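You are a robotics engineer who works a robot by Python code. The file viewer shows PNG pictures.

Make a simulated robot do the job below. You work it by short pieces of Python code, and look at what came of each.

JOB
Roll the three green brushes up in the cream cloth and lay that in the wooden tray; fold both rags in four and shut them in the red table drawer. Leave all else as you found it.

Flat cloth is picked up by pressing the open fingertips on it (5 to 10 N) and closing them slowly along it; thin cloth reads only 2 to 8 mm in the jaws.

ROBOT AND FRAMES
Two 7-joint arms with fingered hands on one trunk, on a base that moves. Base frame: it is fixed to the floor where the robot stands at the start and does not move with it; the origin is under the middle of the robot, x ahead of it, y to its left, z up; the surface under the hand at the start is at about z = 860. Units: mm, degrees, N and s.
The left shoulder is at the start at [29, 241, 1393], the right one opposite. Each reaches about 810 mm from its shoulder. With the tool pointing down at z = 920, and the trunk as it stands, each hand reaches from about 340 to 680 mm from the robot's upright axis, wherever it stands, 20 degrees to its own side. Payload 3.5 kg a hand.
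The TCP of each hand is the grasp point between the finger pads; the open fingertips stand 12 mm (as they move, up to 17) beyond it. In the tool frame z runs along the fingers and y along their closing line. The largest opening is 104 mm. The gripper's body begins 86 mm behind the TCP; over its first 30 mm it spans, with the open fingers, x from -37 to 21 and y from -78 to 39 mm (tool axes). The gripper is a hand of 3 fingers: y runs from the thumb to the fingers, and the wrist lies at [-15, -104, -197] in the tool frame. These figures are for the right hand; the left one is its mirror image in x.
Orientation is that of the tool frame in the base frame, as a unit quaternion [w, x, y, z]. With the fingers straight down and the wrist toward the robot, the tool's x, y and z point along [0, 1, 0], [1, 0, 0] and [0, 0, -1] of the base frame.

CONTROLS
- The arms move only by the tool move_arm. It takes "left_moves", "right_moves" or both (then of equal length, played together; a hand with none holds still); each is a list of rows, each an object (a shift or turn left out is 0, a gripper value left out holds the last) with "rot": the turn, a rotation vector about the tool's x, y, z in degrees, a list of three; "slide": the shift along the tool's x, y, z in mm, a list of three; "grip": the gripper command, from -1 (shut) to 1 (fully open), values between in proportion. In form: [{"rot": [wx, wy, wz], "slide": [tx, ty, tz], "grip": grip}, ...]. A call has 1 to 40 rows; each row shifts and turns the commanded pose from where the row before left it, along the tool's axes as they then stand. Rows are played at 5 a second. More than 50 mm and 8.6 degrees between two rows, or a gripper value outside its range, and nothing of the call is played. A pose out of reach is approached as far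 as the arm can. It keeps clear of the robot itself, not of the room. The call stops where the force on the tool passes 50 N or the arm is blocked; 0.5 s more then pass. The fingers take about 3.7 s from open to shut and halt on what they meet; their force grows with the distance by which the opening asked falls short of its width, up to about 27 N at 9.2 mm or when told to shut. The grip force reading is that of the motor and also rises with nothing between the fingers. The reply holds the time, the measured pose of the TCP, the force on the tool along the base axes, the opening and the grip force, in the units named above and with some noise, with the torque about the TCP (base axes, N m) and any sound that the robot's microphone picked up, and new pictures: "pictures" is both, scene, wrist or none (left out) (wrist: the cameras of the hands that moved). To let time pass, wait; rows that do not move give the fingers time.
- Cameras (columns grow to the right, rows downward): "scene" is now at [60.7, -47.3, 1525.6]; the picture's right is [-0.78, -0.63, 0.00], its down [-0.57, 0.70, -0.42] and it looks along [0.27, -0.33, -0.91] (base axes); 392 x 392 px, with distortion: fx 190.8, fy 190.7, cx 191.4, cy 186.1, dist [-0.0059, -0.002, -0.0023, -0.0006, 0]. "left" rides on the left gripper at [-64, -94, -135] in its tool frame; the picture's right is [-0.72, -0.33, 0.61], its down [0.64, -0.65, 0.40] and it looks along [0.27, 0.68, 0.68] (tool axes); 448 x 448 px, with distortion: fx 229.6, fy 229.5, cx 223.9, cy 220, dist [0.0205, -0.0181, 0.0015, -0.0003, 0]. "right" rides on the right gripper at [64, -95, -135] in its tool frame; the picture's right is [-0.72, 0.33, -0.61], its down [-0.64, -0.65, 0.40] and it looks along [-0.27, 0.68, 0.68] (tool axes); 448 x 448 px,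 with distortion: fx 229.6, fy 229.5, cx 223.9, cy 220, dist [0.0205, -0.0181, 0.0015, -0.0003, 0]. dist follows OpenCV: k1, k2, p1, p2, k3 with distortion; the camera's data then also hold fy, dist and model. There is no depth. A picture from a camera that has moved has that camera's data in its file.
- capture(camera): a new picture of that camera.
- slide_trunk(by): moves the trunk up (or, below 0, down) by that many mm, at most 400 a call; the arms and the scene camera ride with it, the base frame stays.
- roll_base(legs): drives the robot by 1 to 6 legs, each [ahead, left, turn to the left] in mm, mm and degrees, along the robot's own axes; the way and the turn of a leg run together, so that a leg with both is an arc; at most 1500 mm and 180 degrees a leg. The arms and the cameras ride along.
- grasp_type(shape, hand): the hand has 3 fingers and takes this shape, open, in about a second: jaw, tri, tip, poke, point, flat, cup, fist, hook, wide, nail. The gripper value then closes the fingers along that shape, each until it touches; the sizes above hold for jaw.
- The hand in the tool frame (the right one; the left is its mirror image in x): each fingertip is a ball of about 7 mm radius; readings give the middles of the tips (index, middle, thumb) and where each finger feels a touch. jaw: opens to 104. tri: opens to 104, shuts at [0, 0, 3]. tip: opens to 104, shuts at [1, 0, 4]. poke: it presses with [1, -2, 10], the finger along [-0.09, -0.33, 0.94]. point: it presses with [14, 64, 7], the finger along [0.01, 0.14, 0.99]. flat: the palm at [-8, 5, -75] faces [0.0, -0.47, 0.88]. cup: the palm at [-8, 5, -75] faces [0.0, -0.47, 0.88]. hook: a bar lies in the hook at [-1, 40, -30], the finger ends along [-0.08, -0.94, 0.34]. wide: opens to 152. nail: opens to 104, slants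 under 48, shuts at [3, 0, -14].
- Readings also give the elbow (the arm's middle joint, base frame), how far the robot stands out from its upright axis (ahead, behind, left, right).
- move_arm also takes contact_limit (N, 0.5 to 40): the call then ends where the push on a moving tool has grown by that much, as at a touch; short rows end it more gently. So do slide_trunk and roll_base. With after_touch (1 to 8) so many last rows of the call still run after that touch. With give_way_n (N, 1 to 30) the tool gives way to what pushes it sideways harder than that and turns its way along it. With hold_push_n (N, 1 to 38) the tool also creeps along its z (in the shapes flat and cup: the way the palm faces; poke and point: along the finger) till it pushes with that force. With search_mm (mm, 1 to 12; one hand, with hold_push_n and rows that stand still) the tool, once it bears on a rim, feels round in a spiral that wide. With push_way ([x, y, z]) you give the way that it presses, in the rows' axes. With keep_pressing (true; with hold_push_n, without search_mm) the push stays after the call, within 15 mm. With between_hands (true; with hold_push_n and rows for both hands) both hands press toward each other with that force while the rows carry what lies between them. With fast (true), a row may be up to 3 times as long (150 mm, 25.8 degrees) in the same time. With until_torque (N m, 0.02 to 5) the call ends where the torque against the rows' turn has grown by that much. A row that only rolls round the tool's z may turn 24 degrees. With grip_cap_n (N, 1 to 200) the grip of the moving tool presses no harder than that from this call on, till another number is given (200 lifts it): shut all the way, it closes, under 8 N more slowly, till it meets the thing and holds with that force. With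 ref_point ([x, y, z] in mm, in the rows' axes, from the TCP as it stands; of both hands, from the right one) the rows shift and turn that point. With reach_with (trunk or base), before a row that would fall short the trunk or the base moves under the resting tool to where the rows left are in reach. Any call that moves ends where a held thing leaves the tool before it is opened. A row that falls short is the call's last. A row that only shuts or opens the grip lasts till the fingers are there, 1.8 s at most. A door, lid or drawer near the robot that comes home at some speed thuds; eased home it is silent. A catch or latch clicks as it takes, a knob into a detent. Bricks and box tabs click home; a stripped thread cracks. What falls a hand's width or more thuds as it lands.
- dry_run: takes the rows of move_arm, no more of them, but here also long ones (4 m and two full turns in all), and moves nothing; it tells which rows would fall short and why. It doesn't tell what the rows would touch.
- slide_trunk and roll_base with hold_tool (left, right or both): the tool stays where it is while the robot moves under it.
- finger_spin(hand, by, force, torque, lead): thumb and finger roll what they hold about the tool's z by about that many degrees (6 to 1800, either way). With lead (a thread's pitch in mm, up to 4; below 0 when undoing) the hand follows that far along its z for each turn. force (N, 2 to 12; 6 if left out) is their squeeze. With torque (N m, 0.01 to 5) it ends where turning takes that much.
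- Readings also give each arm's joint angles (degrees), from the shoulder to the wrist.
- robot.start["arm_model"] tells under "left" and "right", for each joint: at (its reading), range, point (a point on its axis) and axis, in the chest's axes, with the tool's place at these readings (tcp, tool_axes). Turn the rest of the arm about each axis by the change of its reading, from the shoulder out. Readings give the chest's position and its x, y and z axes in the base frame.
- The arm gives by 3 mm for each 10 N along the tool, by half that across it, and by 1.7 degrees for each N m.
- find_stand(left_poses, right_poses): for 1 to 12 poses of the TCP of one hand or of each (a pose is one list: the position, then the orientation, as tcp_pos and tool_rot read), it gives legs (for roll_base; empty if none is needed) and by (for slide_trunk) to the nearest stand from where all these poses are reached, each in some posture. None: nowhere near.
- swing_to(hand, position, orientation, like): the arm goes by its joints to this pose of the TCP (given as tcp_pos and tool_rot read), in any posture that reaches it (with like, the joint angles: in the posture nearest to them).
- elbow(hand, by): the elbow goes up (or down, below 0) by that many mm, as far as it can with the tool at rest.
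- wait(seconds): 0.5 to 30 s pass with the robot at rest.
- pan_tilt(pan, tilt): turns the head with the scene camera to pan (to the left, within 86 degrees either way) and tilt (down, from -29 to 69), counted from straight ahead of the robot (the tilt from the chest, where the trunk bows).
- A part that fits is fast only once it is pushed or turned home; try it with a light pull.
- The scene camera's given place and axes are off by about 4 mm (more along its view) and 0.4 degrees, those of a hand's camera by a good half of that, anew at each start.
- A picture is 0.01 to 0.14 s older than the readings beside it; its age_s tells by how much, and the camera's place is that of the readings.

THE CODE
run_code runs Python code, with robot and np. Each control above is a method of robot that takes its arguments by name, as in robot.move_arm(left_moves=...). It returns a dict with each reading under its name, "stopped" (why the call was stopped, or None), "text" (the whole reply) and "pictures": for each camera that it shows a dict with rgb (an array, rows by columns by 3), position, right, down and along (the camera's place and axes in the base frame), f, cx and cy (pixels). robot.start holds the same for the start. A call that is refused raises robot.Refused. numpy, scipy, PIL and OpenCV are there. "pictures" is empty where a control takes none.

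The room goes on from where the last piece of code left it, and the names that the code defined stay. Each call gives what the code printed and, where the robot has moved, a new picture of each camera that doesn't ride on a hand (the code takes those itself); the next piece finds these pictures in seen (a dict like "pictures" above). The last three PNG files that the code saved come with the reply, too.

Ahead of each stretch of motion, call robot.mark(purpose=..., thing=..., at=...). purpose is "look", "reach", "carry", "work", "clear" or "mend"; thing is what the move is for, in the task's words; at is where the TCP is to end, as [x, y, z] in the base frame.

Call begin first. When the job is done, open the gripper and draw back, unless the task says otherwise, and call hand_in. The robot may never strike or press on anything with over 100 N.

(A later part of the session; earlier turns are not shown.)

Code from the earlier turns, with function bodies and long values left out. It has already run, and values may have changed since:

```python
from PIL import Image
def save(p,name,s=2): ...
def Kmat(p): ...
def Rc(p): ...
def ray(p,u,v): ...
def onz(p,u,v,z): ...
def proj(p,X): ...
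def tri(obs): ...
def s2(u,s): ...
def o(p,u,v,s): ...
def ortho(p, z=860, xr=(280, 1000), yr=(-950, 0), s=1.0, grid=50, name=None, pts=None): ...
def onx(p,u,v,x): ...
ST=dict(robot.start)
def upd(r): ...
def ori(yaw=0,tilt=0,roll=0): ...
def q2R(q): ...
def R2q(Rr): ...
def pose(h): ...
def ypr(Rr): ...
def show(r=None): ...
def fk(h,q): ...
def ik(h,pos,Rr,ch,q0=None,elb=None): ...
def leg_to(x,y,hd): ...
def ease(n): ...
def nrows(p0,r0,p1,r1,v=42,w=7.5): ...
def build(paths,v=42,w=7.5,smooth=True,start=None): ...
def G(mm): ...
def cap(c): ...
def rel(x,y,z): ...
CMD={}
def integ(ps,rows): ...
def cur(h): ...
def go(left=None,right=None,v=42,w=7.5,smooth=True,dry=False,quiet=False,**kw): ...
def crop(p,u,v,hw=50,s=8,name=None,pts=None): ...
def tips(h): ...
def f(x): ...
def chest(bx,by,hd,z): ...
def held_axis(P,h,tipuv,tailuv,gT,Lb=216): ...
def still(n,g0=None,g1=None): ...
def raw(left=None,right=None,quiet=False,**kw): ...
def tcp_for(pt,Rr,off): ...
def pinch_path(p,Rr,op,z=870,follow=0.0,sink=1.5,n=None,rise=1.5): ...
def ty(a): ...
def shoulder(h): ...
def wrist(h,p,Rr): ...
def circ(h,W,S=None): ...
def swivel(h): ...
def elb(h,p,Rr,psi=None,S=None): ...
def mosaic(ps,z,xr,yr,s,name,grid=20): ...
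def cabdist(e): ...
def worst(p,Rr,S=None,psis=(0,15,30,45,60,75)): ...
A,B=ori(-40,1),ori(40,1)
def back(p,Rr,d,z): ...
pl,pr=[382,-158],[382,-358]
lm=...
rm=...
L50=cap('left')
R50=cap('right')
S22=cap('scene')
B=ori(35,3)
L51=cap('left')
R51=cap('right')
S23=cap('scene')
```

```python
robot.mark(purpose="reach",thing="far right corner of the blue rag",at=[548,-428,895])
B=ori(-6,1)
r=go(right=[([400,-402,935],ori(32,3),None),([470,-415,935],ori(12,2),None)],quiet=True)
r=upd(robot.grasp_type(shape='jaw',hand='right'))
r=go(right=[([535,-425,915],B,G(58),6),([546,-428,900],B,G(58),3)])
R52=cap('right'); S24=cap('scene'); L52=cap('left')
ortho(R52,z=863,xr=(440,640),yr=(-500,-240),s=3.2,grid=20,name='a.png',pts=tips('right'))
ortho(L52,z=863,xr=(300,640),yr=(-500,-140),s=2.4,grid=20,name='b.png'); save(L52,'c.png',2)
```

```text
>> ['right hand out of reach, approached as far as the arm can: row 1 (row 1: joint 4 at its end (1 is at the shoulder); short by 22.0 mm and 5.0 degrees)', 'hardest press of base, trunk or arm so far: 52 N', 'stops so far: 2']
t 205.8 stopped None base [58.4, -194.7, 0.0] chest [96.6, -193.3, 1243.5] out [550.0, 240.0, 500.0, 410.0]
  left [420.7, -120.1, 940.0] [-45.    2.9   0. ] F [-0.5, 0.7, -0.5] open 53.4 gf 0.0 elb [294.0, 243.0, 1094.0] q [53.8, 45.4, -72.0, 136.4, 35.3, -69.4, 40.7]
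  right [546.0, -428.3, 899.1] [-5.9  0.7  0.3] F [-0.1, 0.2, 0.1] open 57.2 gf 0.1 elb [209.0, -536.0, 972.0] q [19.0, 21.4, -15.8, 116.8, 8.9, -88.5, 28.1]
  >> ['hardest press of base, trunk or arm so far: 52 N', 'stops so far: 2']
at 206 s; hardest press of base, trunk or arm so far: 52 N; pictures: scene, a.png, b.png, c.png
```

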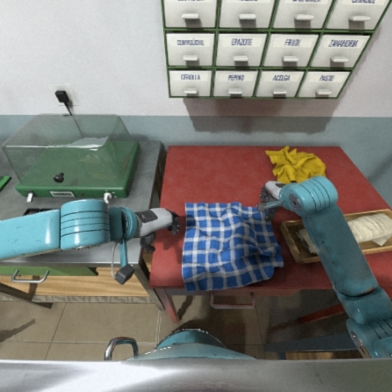

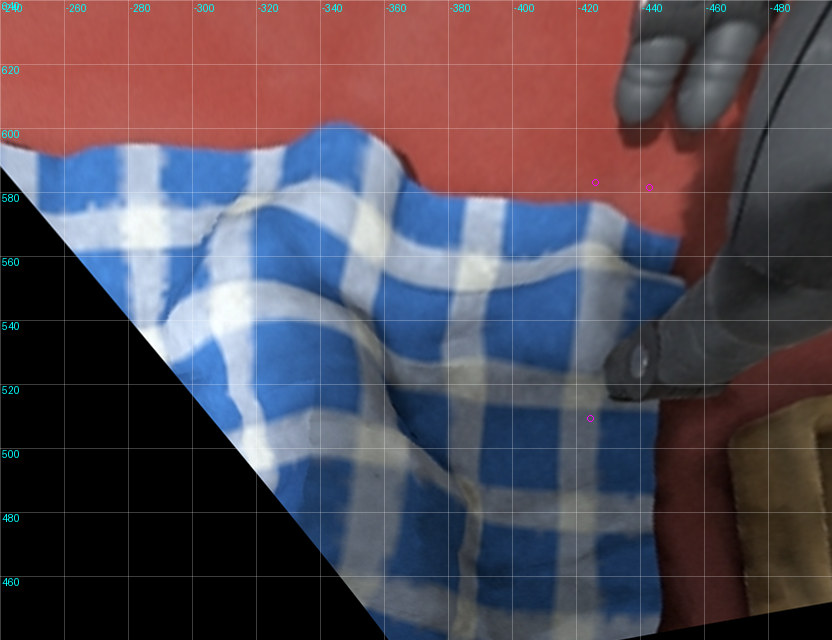

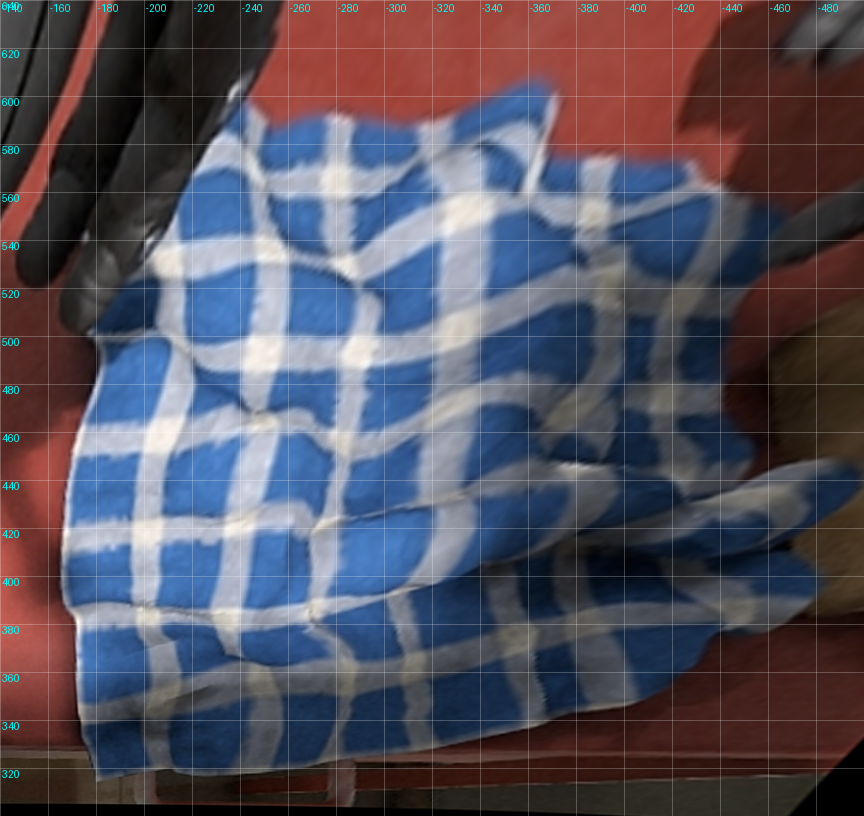

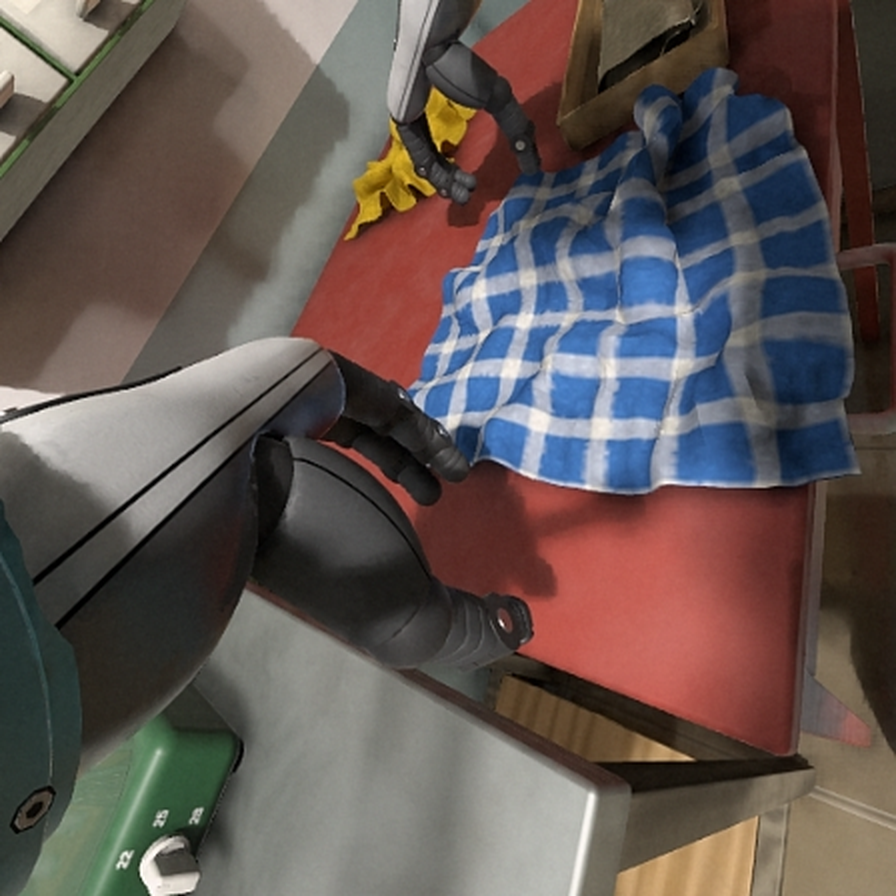

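```python
A=ori(-62,1); B=ori(-6,1)
rm=[([555,-428,885],B,G(58),2)]+pinch_path([556,-428],B,58,z=868.8,follow=0,sink=1.0,n=12,rise=2)
lp=[(np.array([400,-200,935.]),ori(-52,2),G(30))]+[(np.array([365,-300,925.]),A,G(20)),(np.array([362,-345,915.]),A,G(20))]
lm=lp+[lp[-1]]*(len(rm)-3)
go(left=lm,right=rm,dry=True)
robot.mark(purpose="work",thing="pinch the blue rag's far right corner",at=[556,-428,870])
r=go(left=lm,right=rm,smooth=False); print(ST['right_fingertips'])
R53=cap('right'); L53=cap('left'); save(R53,'a.png',2); save(L53,'b.png',2)
ortho(L53,z=863,xr=(300,520),yr=(-500,-240),s=3,grid=20,name='c.png',pts=tips('left'))
```

```text
23 rows; left hand would fall short: row 6 (row 6: the arm would meet the robot's body; short by 27.0 mm and 3.0 degrees; another posture of the arm reaches the last pose; with reach_with the robot looks for a place from which the rows are in reach)
left fingertips at the last pose, as now bent (base frame): [[373.0, -378.0, 911.0], [388.0, -370.0, 911.0], [346.0, -314.0, 911.0]]
right fingertips at the last pose, as now bent (base frame): [[593.0, -426.0, 866.0], [591.0, -442.0, 866.0], [519.0, -424.0, 866.0]]
t 207.3 stopped None base [58.4, -194.7, 0.0] chest [96.8, -193.0, 1242.8] out [560.0, 240.0, 350.0, 400.0]
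  left [373.9, -274.8, 926.9] [-59.5   1.2   0. ] F [-0.1, 0.5, -0.6] open 20.7 gf 0.0 elb [351.0, 98.0, 1056.0] q [56.7, 14.9, -81.1, 122.3, 32.1, -76.8, 38.8]
  right [556.1, -427.3, 874.5] [-5.9  0.7 -0.2] F [-0.5, -0.1, 0.0] open 57.2 gf 0.1 elb [208.0, -532.0, 969.0] q [18.7, 20.6, -17.0, 112.0, 7.2, -83.5, 28.0]
  >> ["left hand out of reach, approached as far as the arm can: row 5 (row 5: the arm would meet the robot's body; short by 27.0 mm and 3.0 degrees)", 'hardest press of base, trunk or arm so far: 52 N', 'stops so far: 2']
[[5.9, 36.4, 4.3], [-11.0, 36.8, 3.8], [0.0, -37.0, 3.2]]
at 207 s; hardest press of base, trunk or arm so far: 52 N; pictures: scene, a.png, b.png, c.png
```

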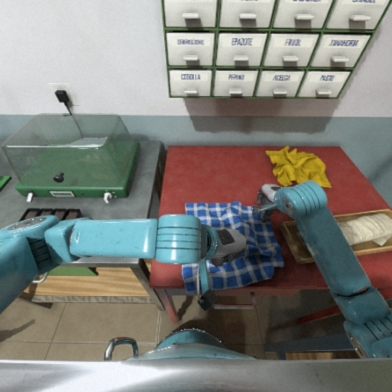

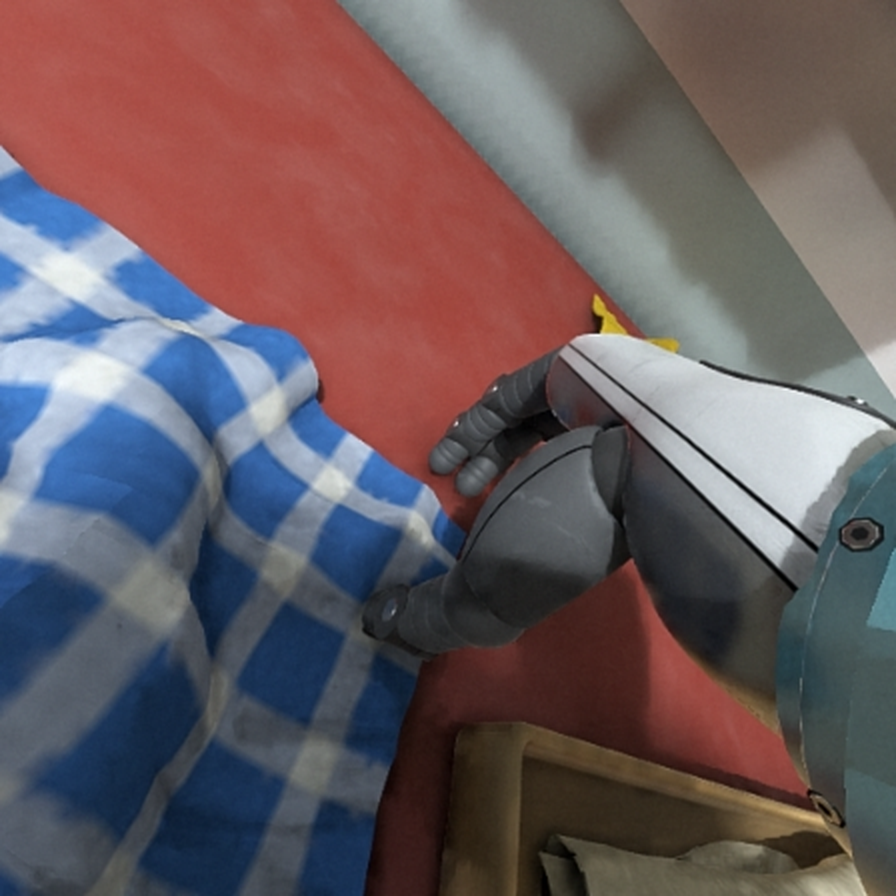

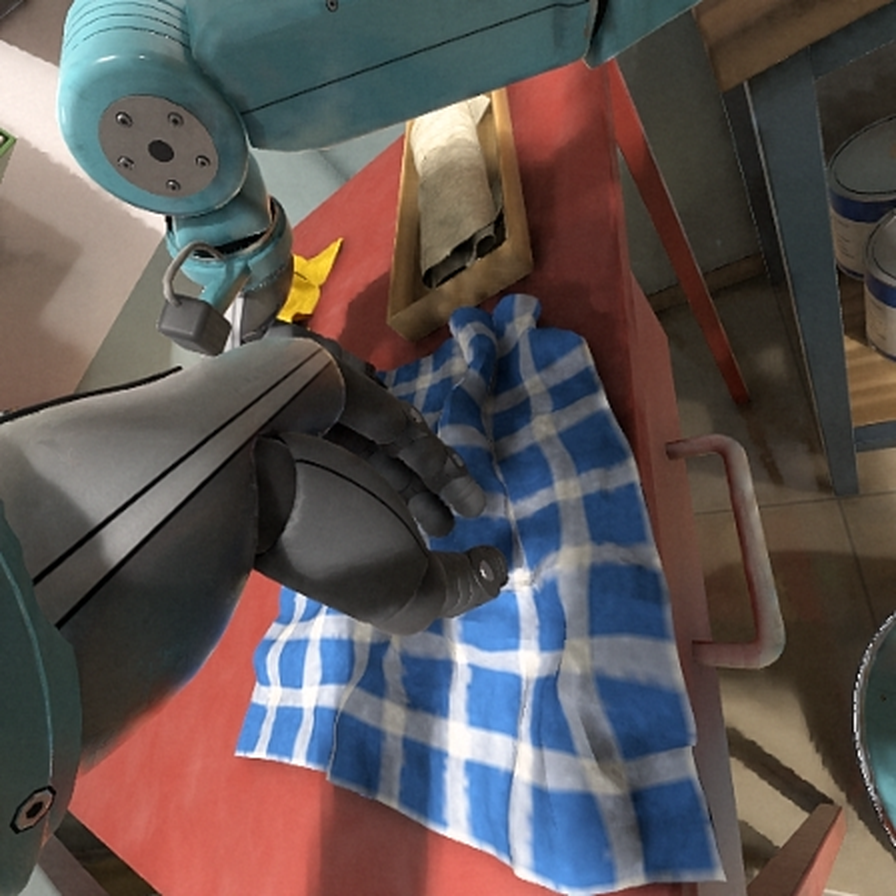

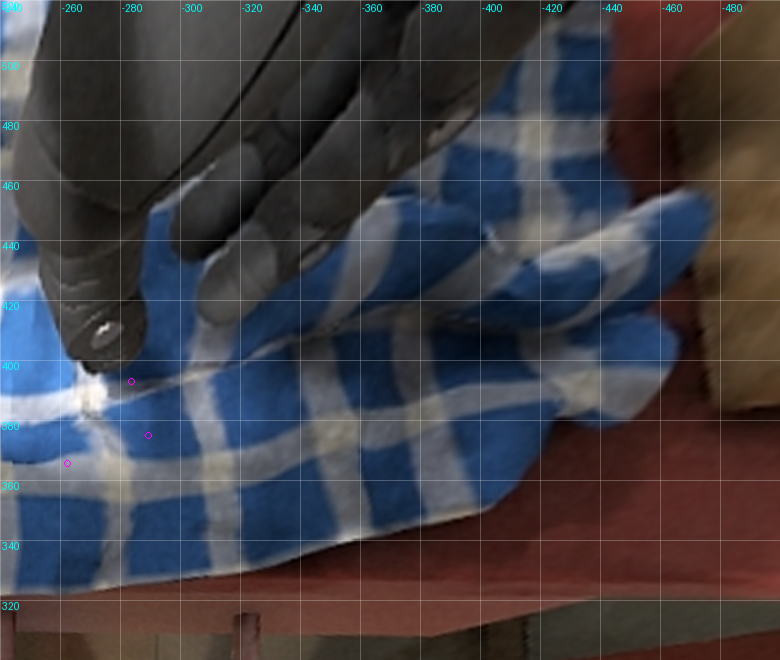

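```python
show()
ps=cap('scene'); pr=cap('right'); pl=cap('left')
save(ps,'a.png',3)
m=Image.new('RGB',(1792,896)); m.paste(Image.fromarray(pl['rgb']).resize((896,896),Image.LANCZOS),(0,0)); m.paste(Image.fromarray(pr['rgb']).resize((896,896),Image.LANCZOS),(896,0)); m.save('b.png')
ortho(ps,z=862,xr=(280,950),yr=(-900,0),s=1.4,name='c.png')
```

```text
t 207.3 stopped None base [58.4, -194.7, 0.0] chest [96.8, -193.0, 1242.8] out [560.0, 240.0, 350.0, 400.0]
  left [373.9, -274.8, 926.9] [-59.5   1.2   0. ] F [-0.1, 0.5, -0.6] open 20.7 gf 0.0 elb [351.0, 98.0, 1056.0] q [56.7, 14.9, -81.1, 122.3, 32.1, -76.8, 38.8]
  right [556.1, -427.3, 874.5] [-5.9  0.7 -0.2] F [-0.5, -0.1, 0.0] open 57.2 gf 0.1 elb [208.0, -532.0, 969.0] q [18.7, 20.6, -17.0, 112.0, 7.2, -83.5, 28.0]
at 207 s; hardest press of base, trunk or arm so far: 52 N; pictures: a.png, b.png, c.png
```

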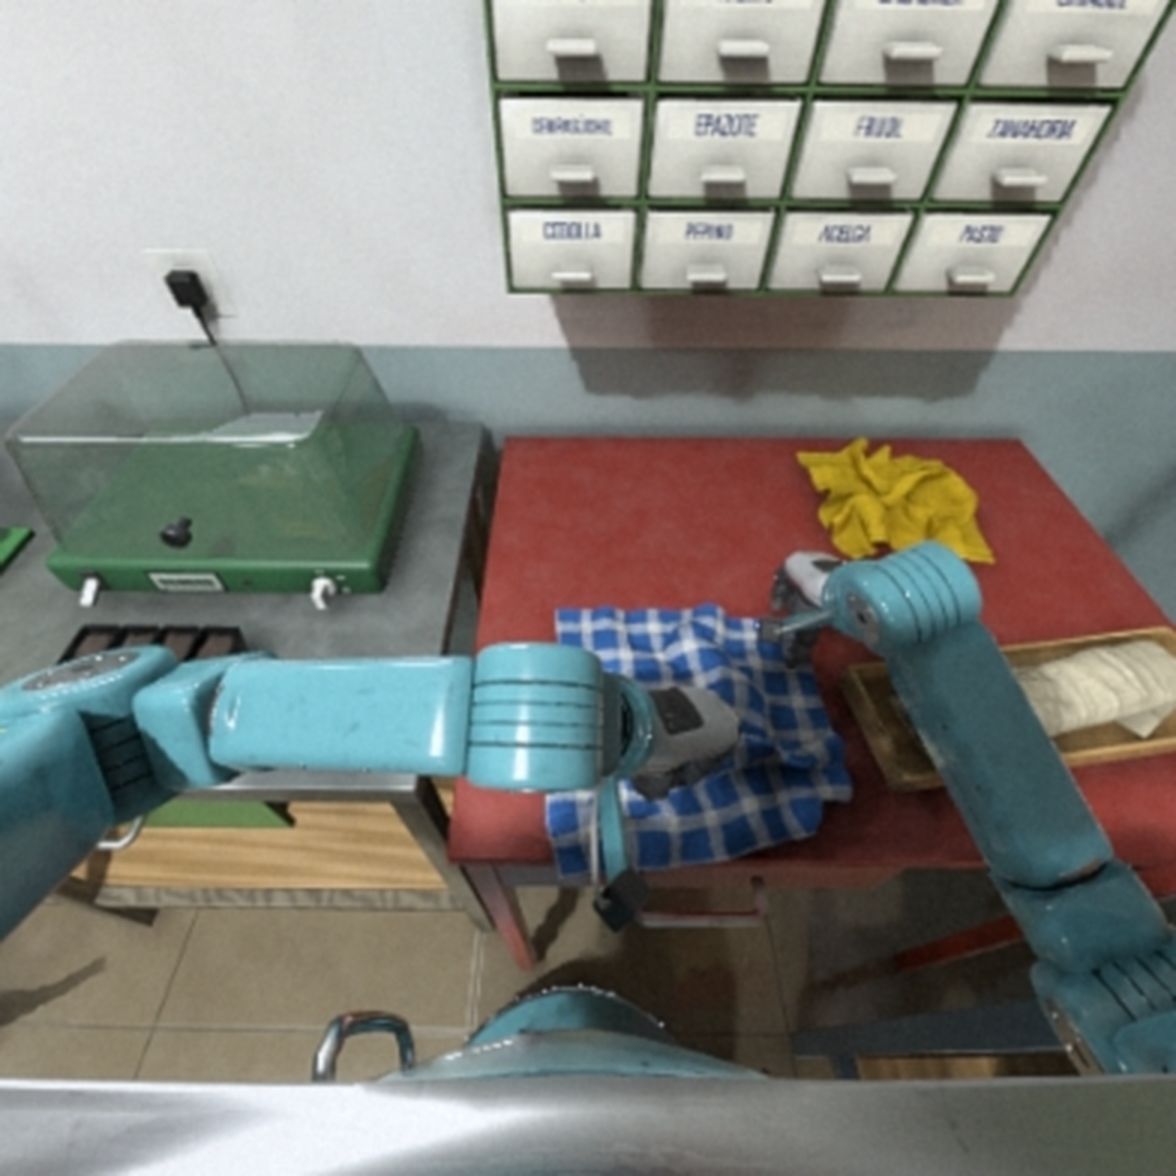

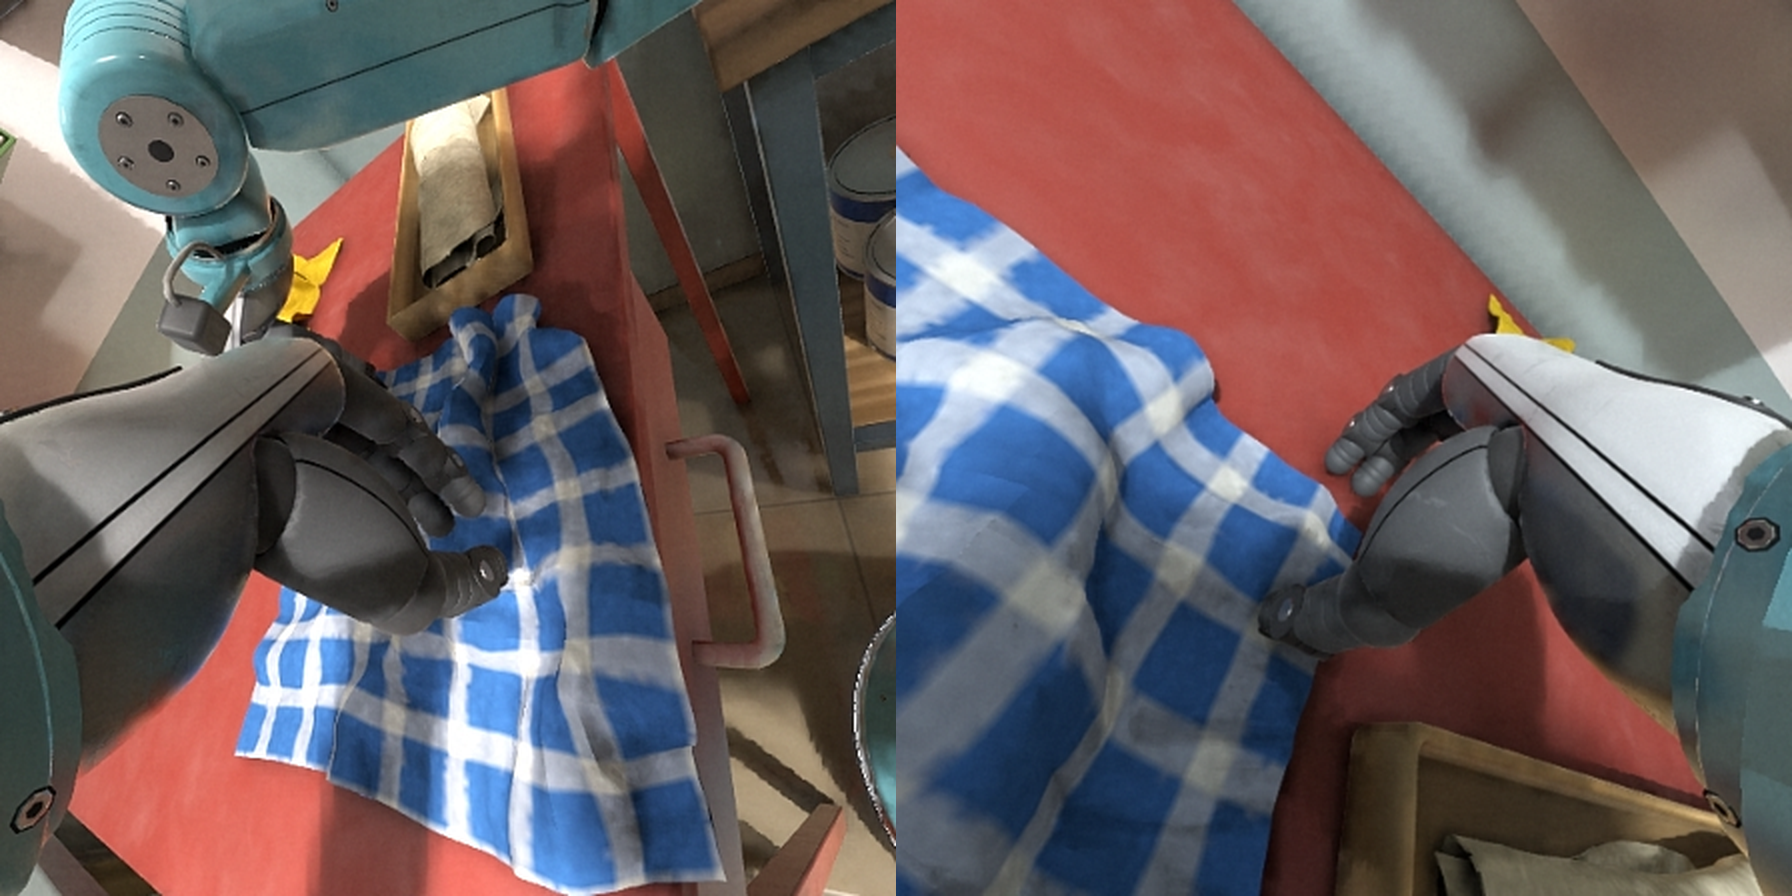

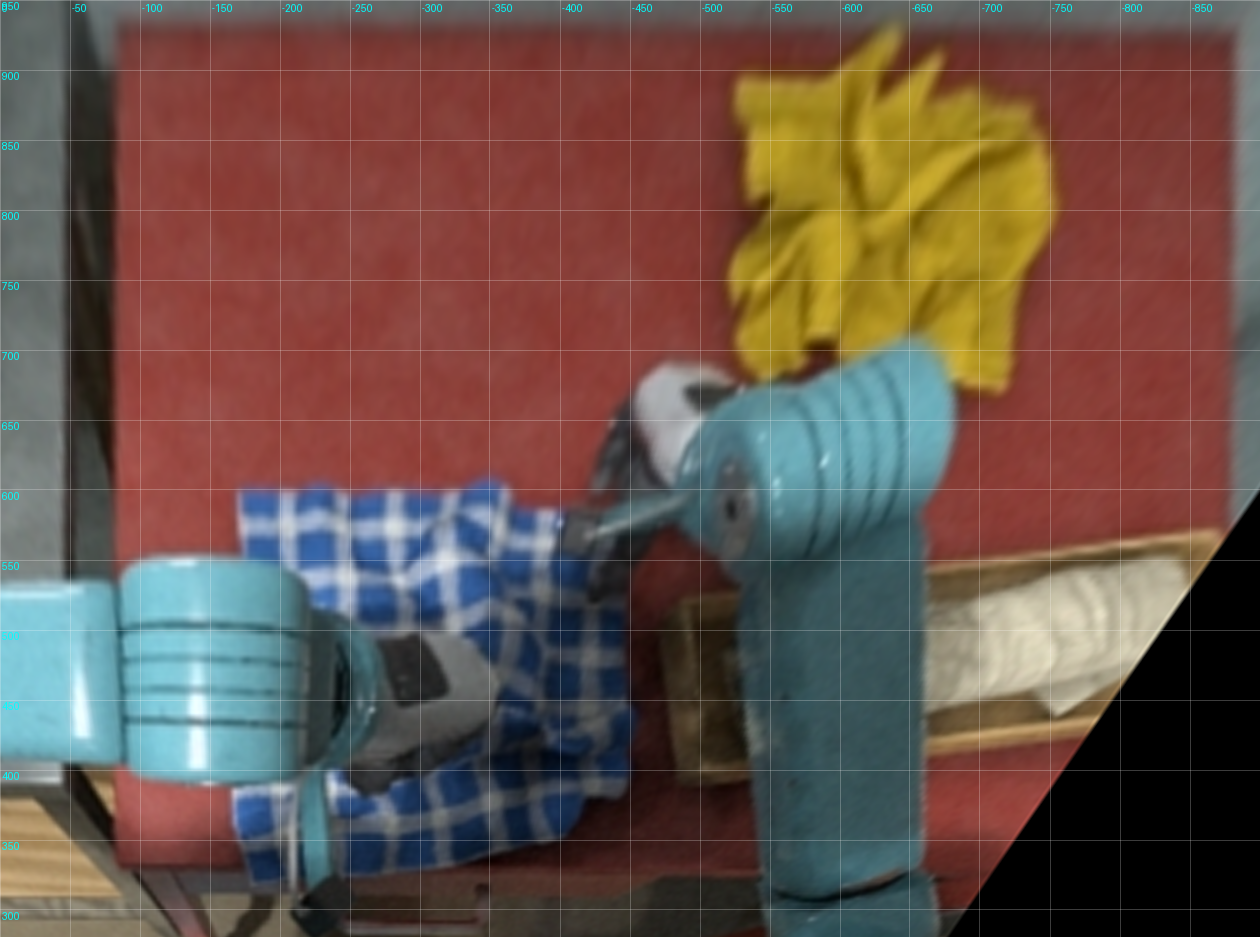

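```python
crop(pl,255,175,hw=45,s=11,name='a.png')
crop(ps,262,255,hw=36,s=13,name='b.png')
ortho(pl,z=862,xr=(300,620),yr=(-500,-140),s=3,grid=20,name='c.png')
for yaw in(-70,-80,-90,-100):
    for tilt in (0,15):
        try:
            r=robot.dry_run(**build({'left':[([372,-330,920],ori(yaw,tilt),G(20)),([365,-385,874],ori(yaw,tilt),G(20))]},42,7.5,True,start={'left':cur('left')}))
            print(yaw,tilt,r['text'][:330])
        except Exception as e: print(yaw,tilt,e)
```

```text
-70 0 every row is in reach
left fingertips at the last pose, as now bent (base frame): [[364.0, -401.0, 871.0], [381.0, -397.0, 870.0], [359.0, -371.0, 872.0]]
-70 15 every row is in reach
left fingertips at the last pose, as now bent (base frame): [[364.0, -401.0, 875.0], [381.0, -398.0, 875.0], [359.0, -372.0, 868.0]]
-80 0 every row is in reach
left fingertips at the last pose, as now bent (base frame): [[362.0, -401.0, 871.0], [379.0, -400.0, 870.0], [361.0, -370.0, 872.0]]
-80 15 every row is in reach
left fingertips at the last pose, as now bent (base frame): [[362.0, -401.0, 875.0], [379.0, -400.0, 875.0], [361.0, -372.0, 868.0]]
-90 0 every row is in reach
left fingertips at the last pose, as now bent (base frame): [[359.0, -400.0, 871.0], [376.0, -402.0, 870.0], [364.0, -370.0, 872.0]]
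-90 15 every row is in reach
left fingertips at the last pose, as now bent (base frame): [[359.0, -400.0, 875.0], [376.0, -402.0, 875.0], [364.0, -371.0, 868.0]]
-100 0 every row is in reach
left fingertips at the last pose, as now bent (base frame): [[356.0, -399.0, 871.0], [373.0, -404.0, 870.0], [366.0, -370.0, 872.0]]
-100 15 every row is in reach
left fingertips at the last pose, as now bent (base frame): [[356.0, -399.0, 875.0], [372.0, -404.0, 875.0], [366.0, -371.0, 868.0]]
at 207 s; hardest press of base, trunk or arm so far: 52 N; pictures: scene, a.png, b.png, c.png
```

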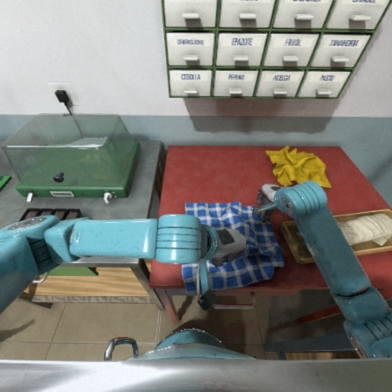

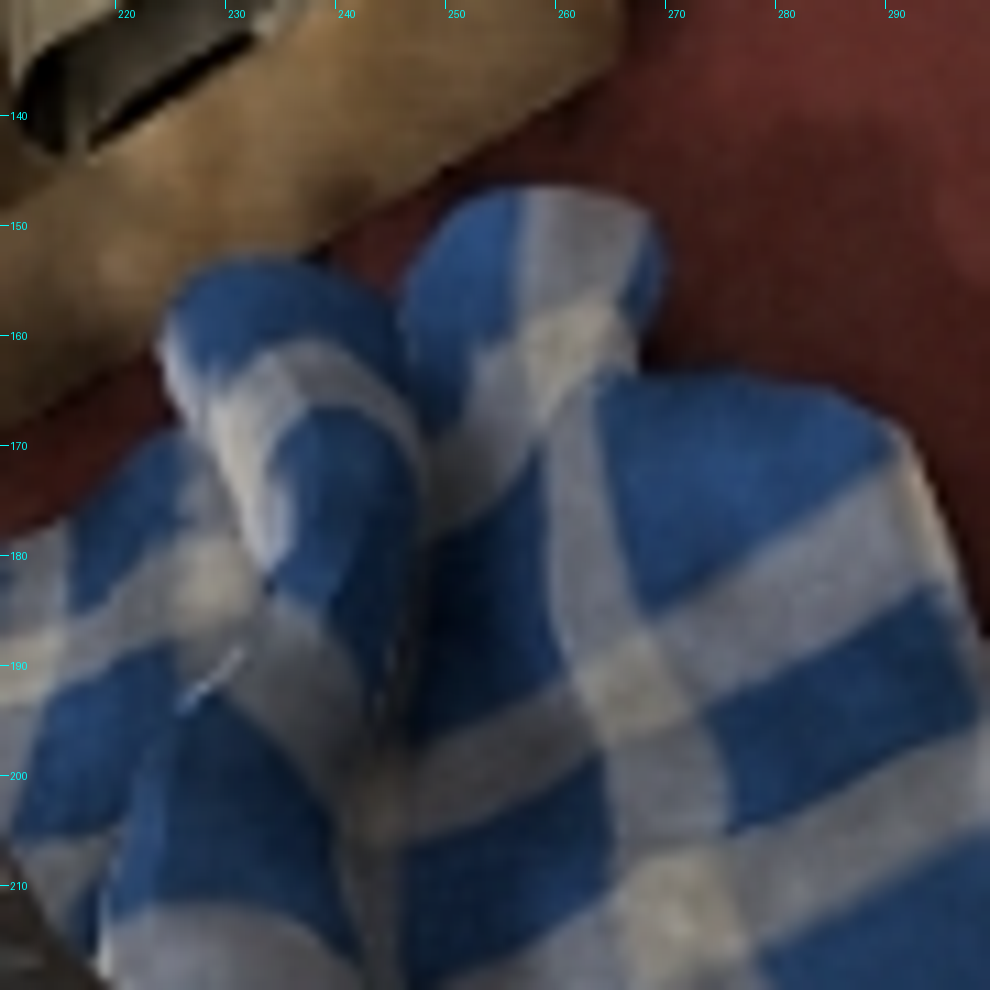

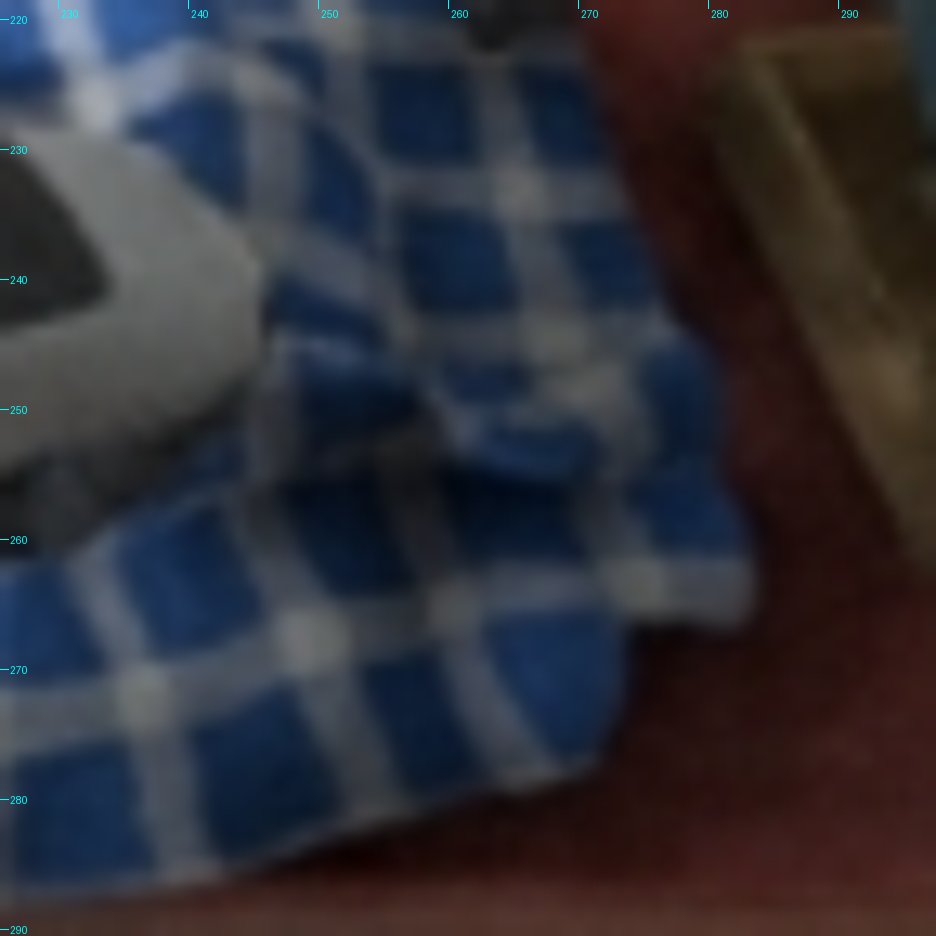

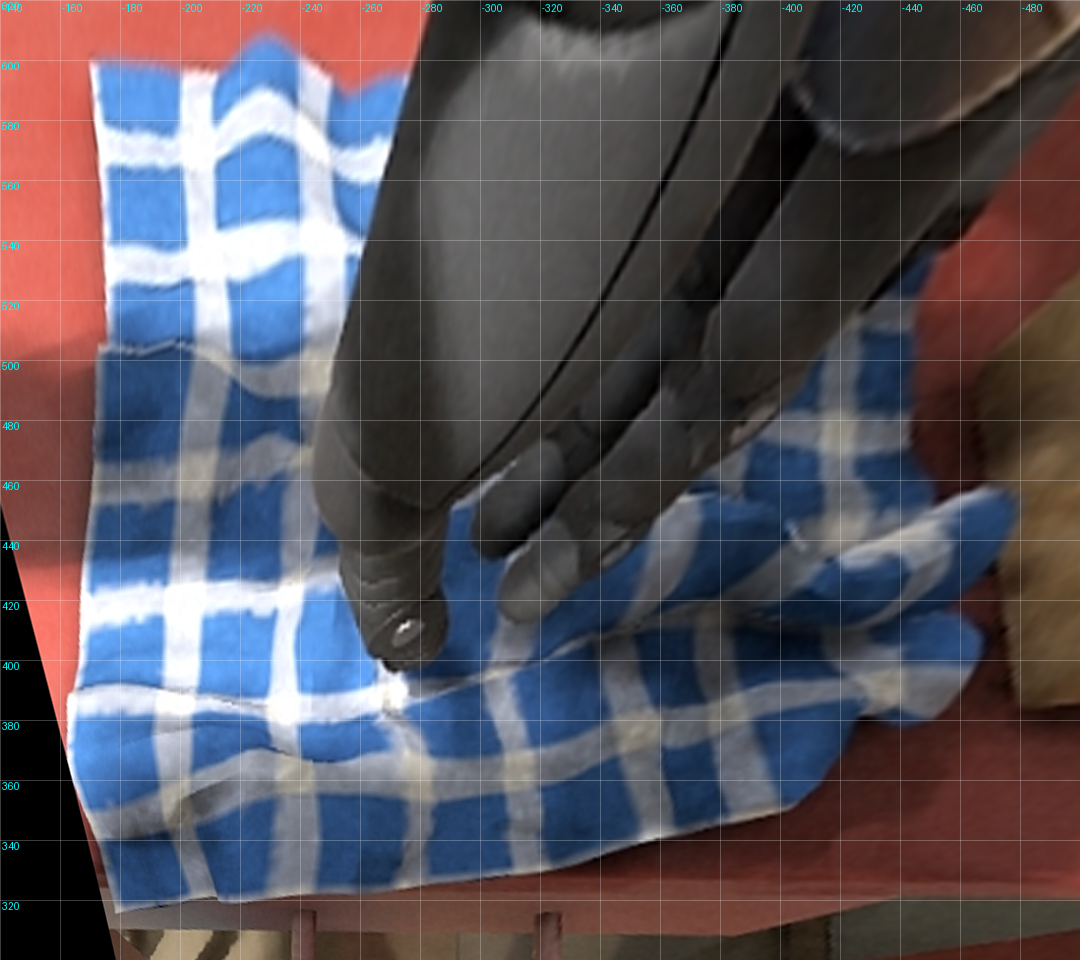

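```python
CMD.clear()
RL=ori(0,1)
wl=[([480,-225,925],ori(-28,1),G(45)),([582,-194,884],RL,G(58))]
r=go(left=wl,dry=True)
if 'every row' in r['text']:
    robot.mark(purpose='reach',thing='blue rag, far-left corner',at=[582,-194,872])
    go(left=wl)
    pl=cap('left'); pr=cap('right')
    print(tips('left').round(),tips('right').round())
    ortho(pl,z=862,xr=(480,660),yr=(-320,-120),s=4,grid=20,name='a.png',pts=tips('left'))
    ortho(pr,z=862,xr=(460,640),yr=(-500,-300),s=4,grid=20,name='b.png',pts=tips('right'))
```

```text
10 rows; every row is in reach
left fingertips at the last pose, as now bent (base frame): [[597.0, -200.0, 881.0], [599.0, -183.0, 880.0], [567.0, -195.0, 881.0]]
t 209.7 stopped None base [58.4, -194.7, 0.0] chest [96.7, -193.3, 1243.4] out [590.0, 240.0, 330.0, 400.0]
  left [581.3, -194.3, 883.1] [-0.2  0.8  0. ] F [-0.7, -0.1, 0.0] open 56.0 gf 0.0 elb [353.0, 72.0, 1053.0] q [55.3, 9.7, -69.3, 89.2, 14.6, -84.5, 67.5]
  right [556.1, -427.7, 874.4] [-5.9  0.7 -0.2] F [-0.3, 0.0, -0.1] open 57.2 gf 0.1 elb [207.0, -532.0, 970.0] q [18.6, 20.6, -17.0, 111.9, 7.2, -83.4, 28.0]
  >> ['hardest press of base, trunk or arm so far: 52 N', 'stops so far: 2']
[[ 618. -200.  880.]
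 [ 618. -183.  879.]
 [ 544. -195.  880.]] [[ 593. -426.  871.]
 [ 592. -442.  871.]
 [ 519. -424.  871.]]
at 210 s; hardest press of base, trunk or arm so far: 52 N; pictures: scene, a.png, b.png
```

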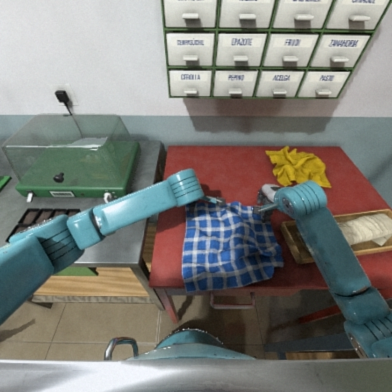

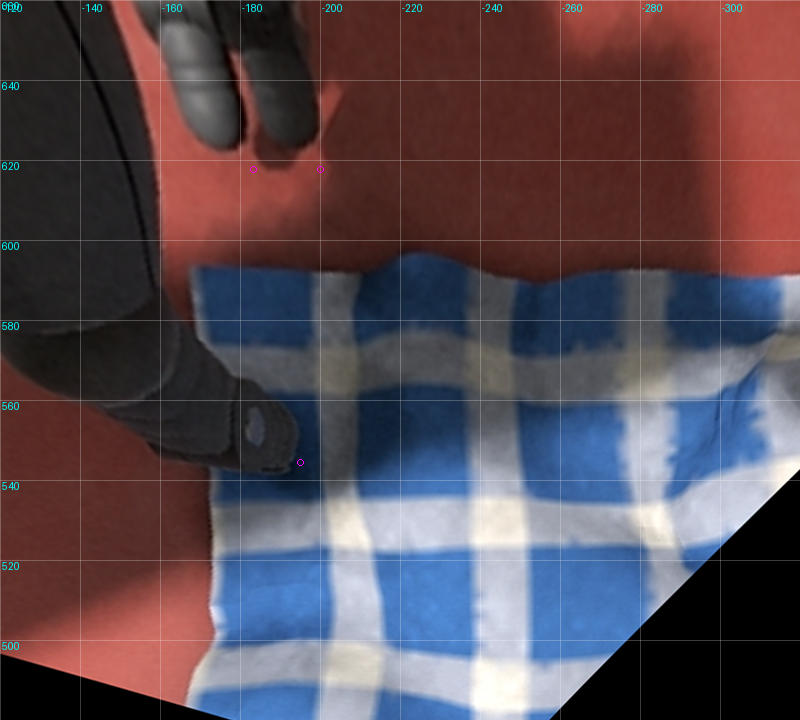

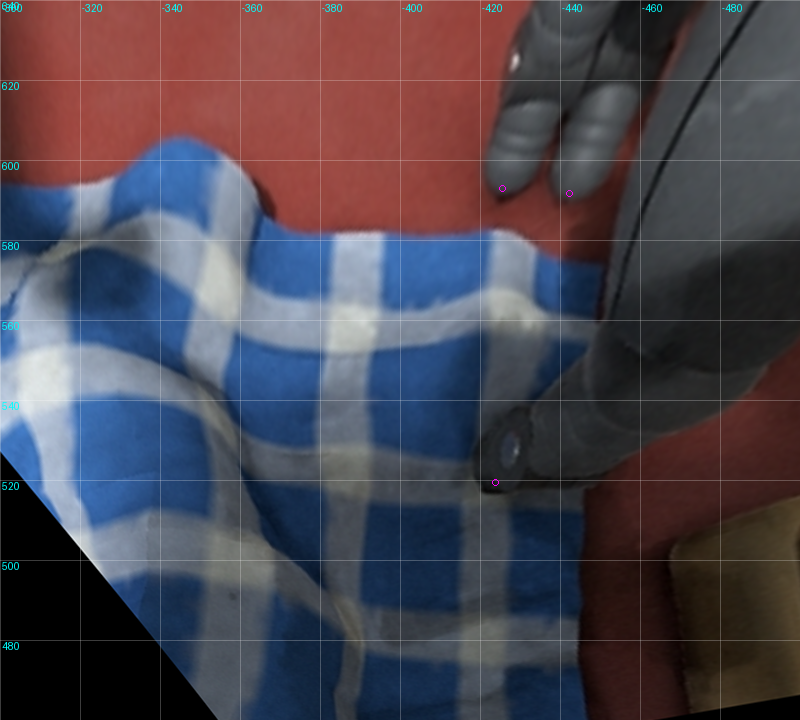

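```python
RL=ori(0,1); RR=ori(-6,1)
wl=pinch_path((578,-194),RL,58,z=868.8,follow=3,sink=1.0,n=11,rise=2)
wr=pinch_path((565,-428),RR,58,z=868.8,follow=3,sink=1.0,n=11,rise=2)
r=go(left=wl,right=wr,smooth=False,dry=True)
if 'every row' in r['text']:
    robot.mark(purpose='reach',thing='blue rag, far corners',at=[568,-428,870])
    go(left=wl,right=wr,smooth=False)
    robot.mark(purpose='work',thing='blue rag',at=[575,-428,920])
    go(left=[([578,-194,920],RL,-1)],right=[([575,-428,920],ori(-3,1),-1)])
    pl=cap('left'); pr=cap('right'); ps=cap('scene')
    m=Image.new('RGB',(1792,896)); m.paste(Image.fromarray(pl['rgb']).resize((896,896),Image.LANCZOS),(0,0)); m.paste(Image.fromarray(pr['rgb']).resize((896,896),Image.LANCZOS),(896,0)); m.save('b.png')
    crop(ps,230,235,hw=70,s=7,name='a.png')
```

```text
18 rows; every row is in reach
left fingertips at the last pose, as now bent (base frame): [[618.0, -200.0, 867.0], [618.0, -183.0, 867.0], [545.0, -194.0, 866.0]]
right fingertips at the last pose, as now bent (base frame): [[605.0, -426.0, 866.0], [603.0, -443.0, 866.0], [532.0, -424.0, 866.0]]
t 216.5 stopped None base [58.4, -194.7, 0.1] chest [96.2, -193.0, 1243.4] out [570.0, 240.0, 330.0, 400.0]
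  left [581.5, -193.9, 871.6] [ 0.2  1.3 -0. ] F [-0.6, 0.4, 3.6] open 4.8 gf 27.1 elb [349.0, 71.0, 1049.0] q [54.2, 9.6, -69.9, 88.0, 12.9, -82.8, 68.1]
  right [568.7, -427.7, 871.8] [-5.8  1.5 -0.1] F [0.1, 0.2, 3.1] open 5.9 gf 27.3 elb [214.0, -529.0, 971.0] q [20.1, 20.1, -17.2, 108.9, 7.0, -81.3, 27.6]
  >> ['hardest press of base, trunk or arm so far: 52 N', 'stops so far: 2']
t 217.7 stopped None base [58.4, -194.7, 0.0] chest [96.5, -193.3, 1243.5] out [570.0, 240.0, 330.0, 410.0]
  left [578.7, -193.6, 921.1] [ 0.2  1.1 -0. ] F [-0.3, 0.3, -0.6] open 0.9 gf 27.0 elb [362.0, 74.0, 1066.0] q [58.0, 10.1, -67.8, 93.9, 16.9, -90.0, 67.2]
  right [574.8, -428.0, 920.0] [-3.2  1.4 -0. ] F [-0.2, 0.0, -0.1] open 2.9 gf 27.0 elb [238.0, -535.0, 983.0] q [25.3, 21.0, -16.0, 112.5, 11.8, -88.8, 24.6]
  >> ['hardest press of base, trunk or arm so far: 52 N', 'stops so far: 2']
at 218 s; hardest press of base, trunk or arm so far: 52 N; pictures: scene, b.png, a.png
```

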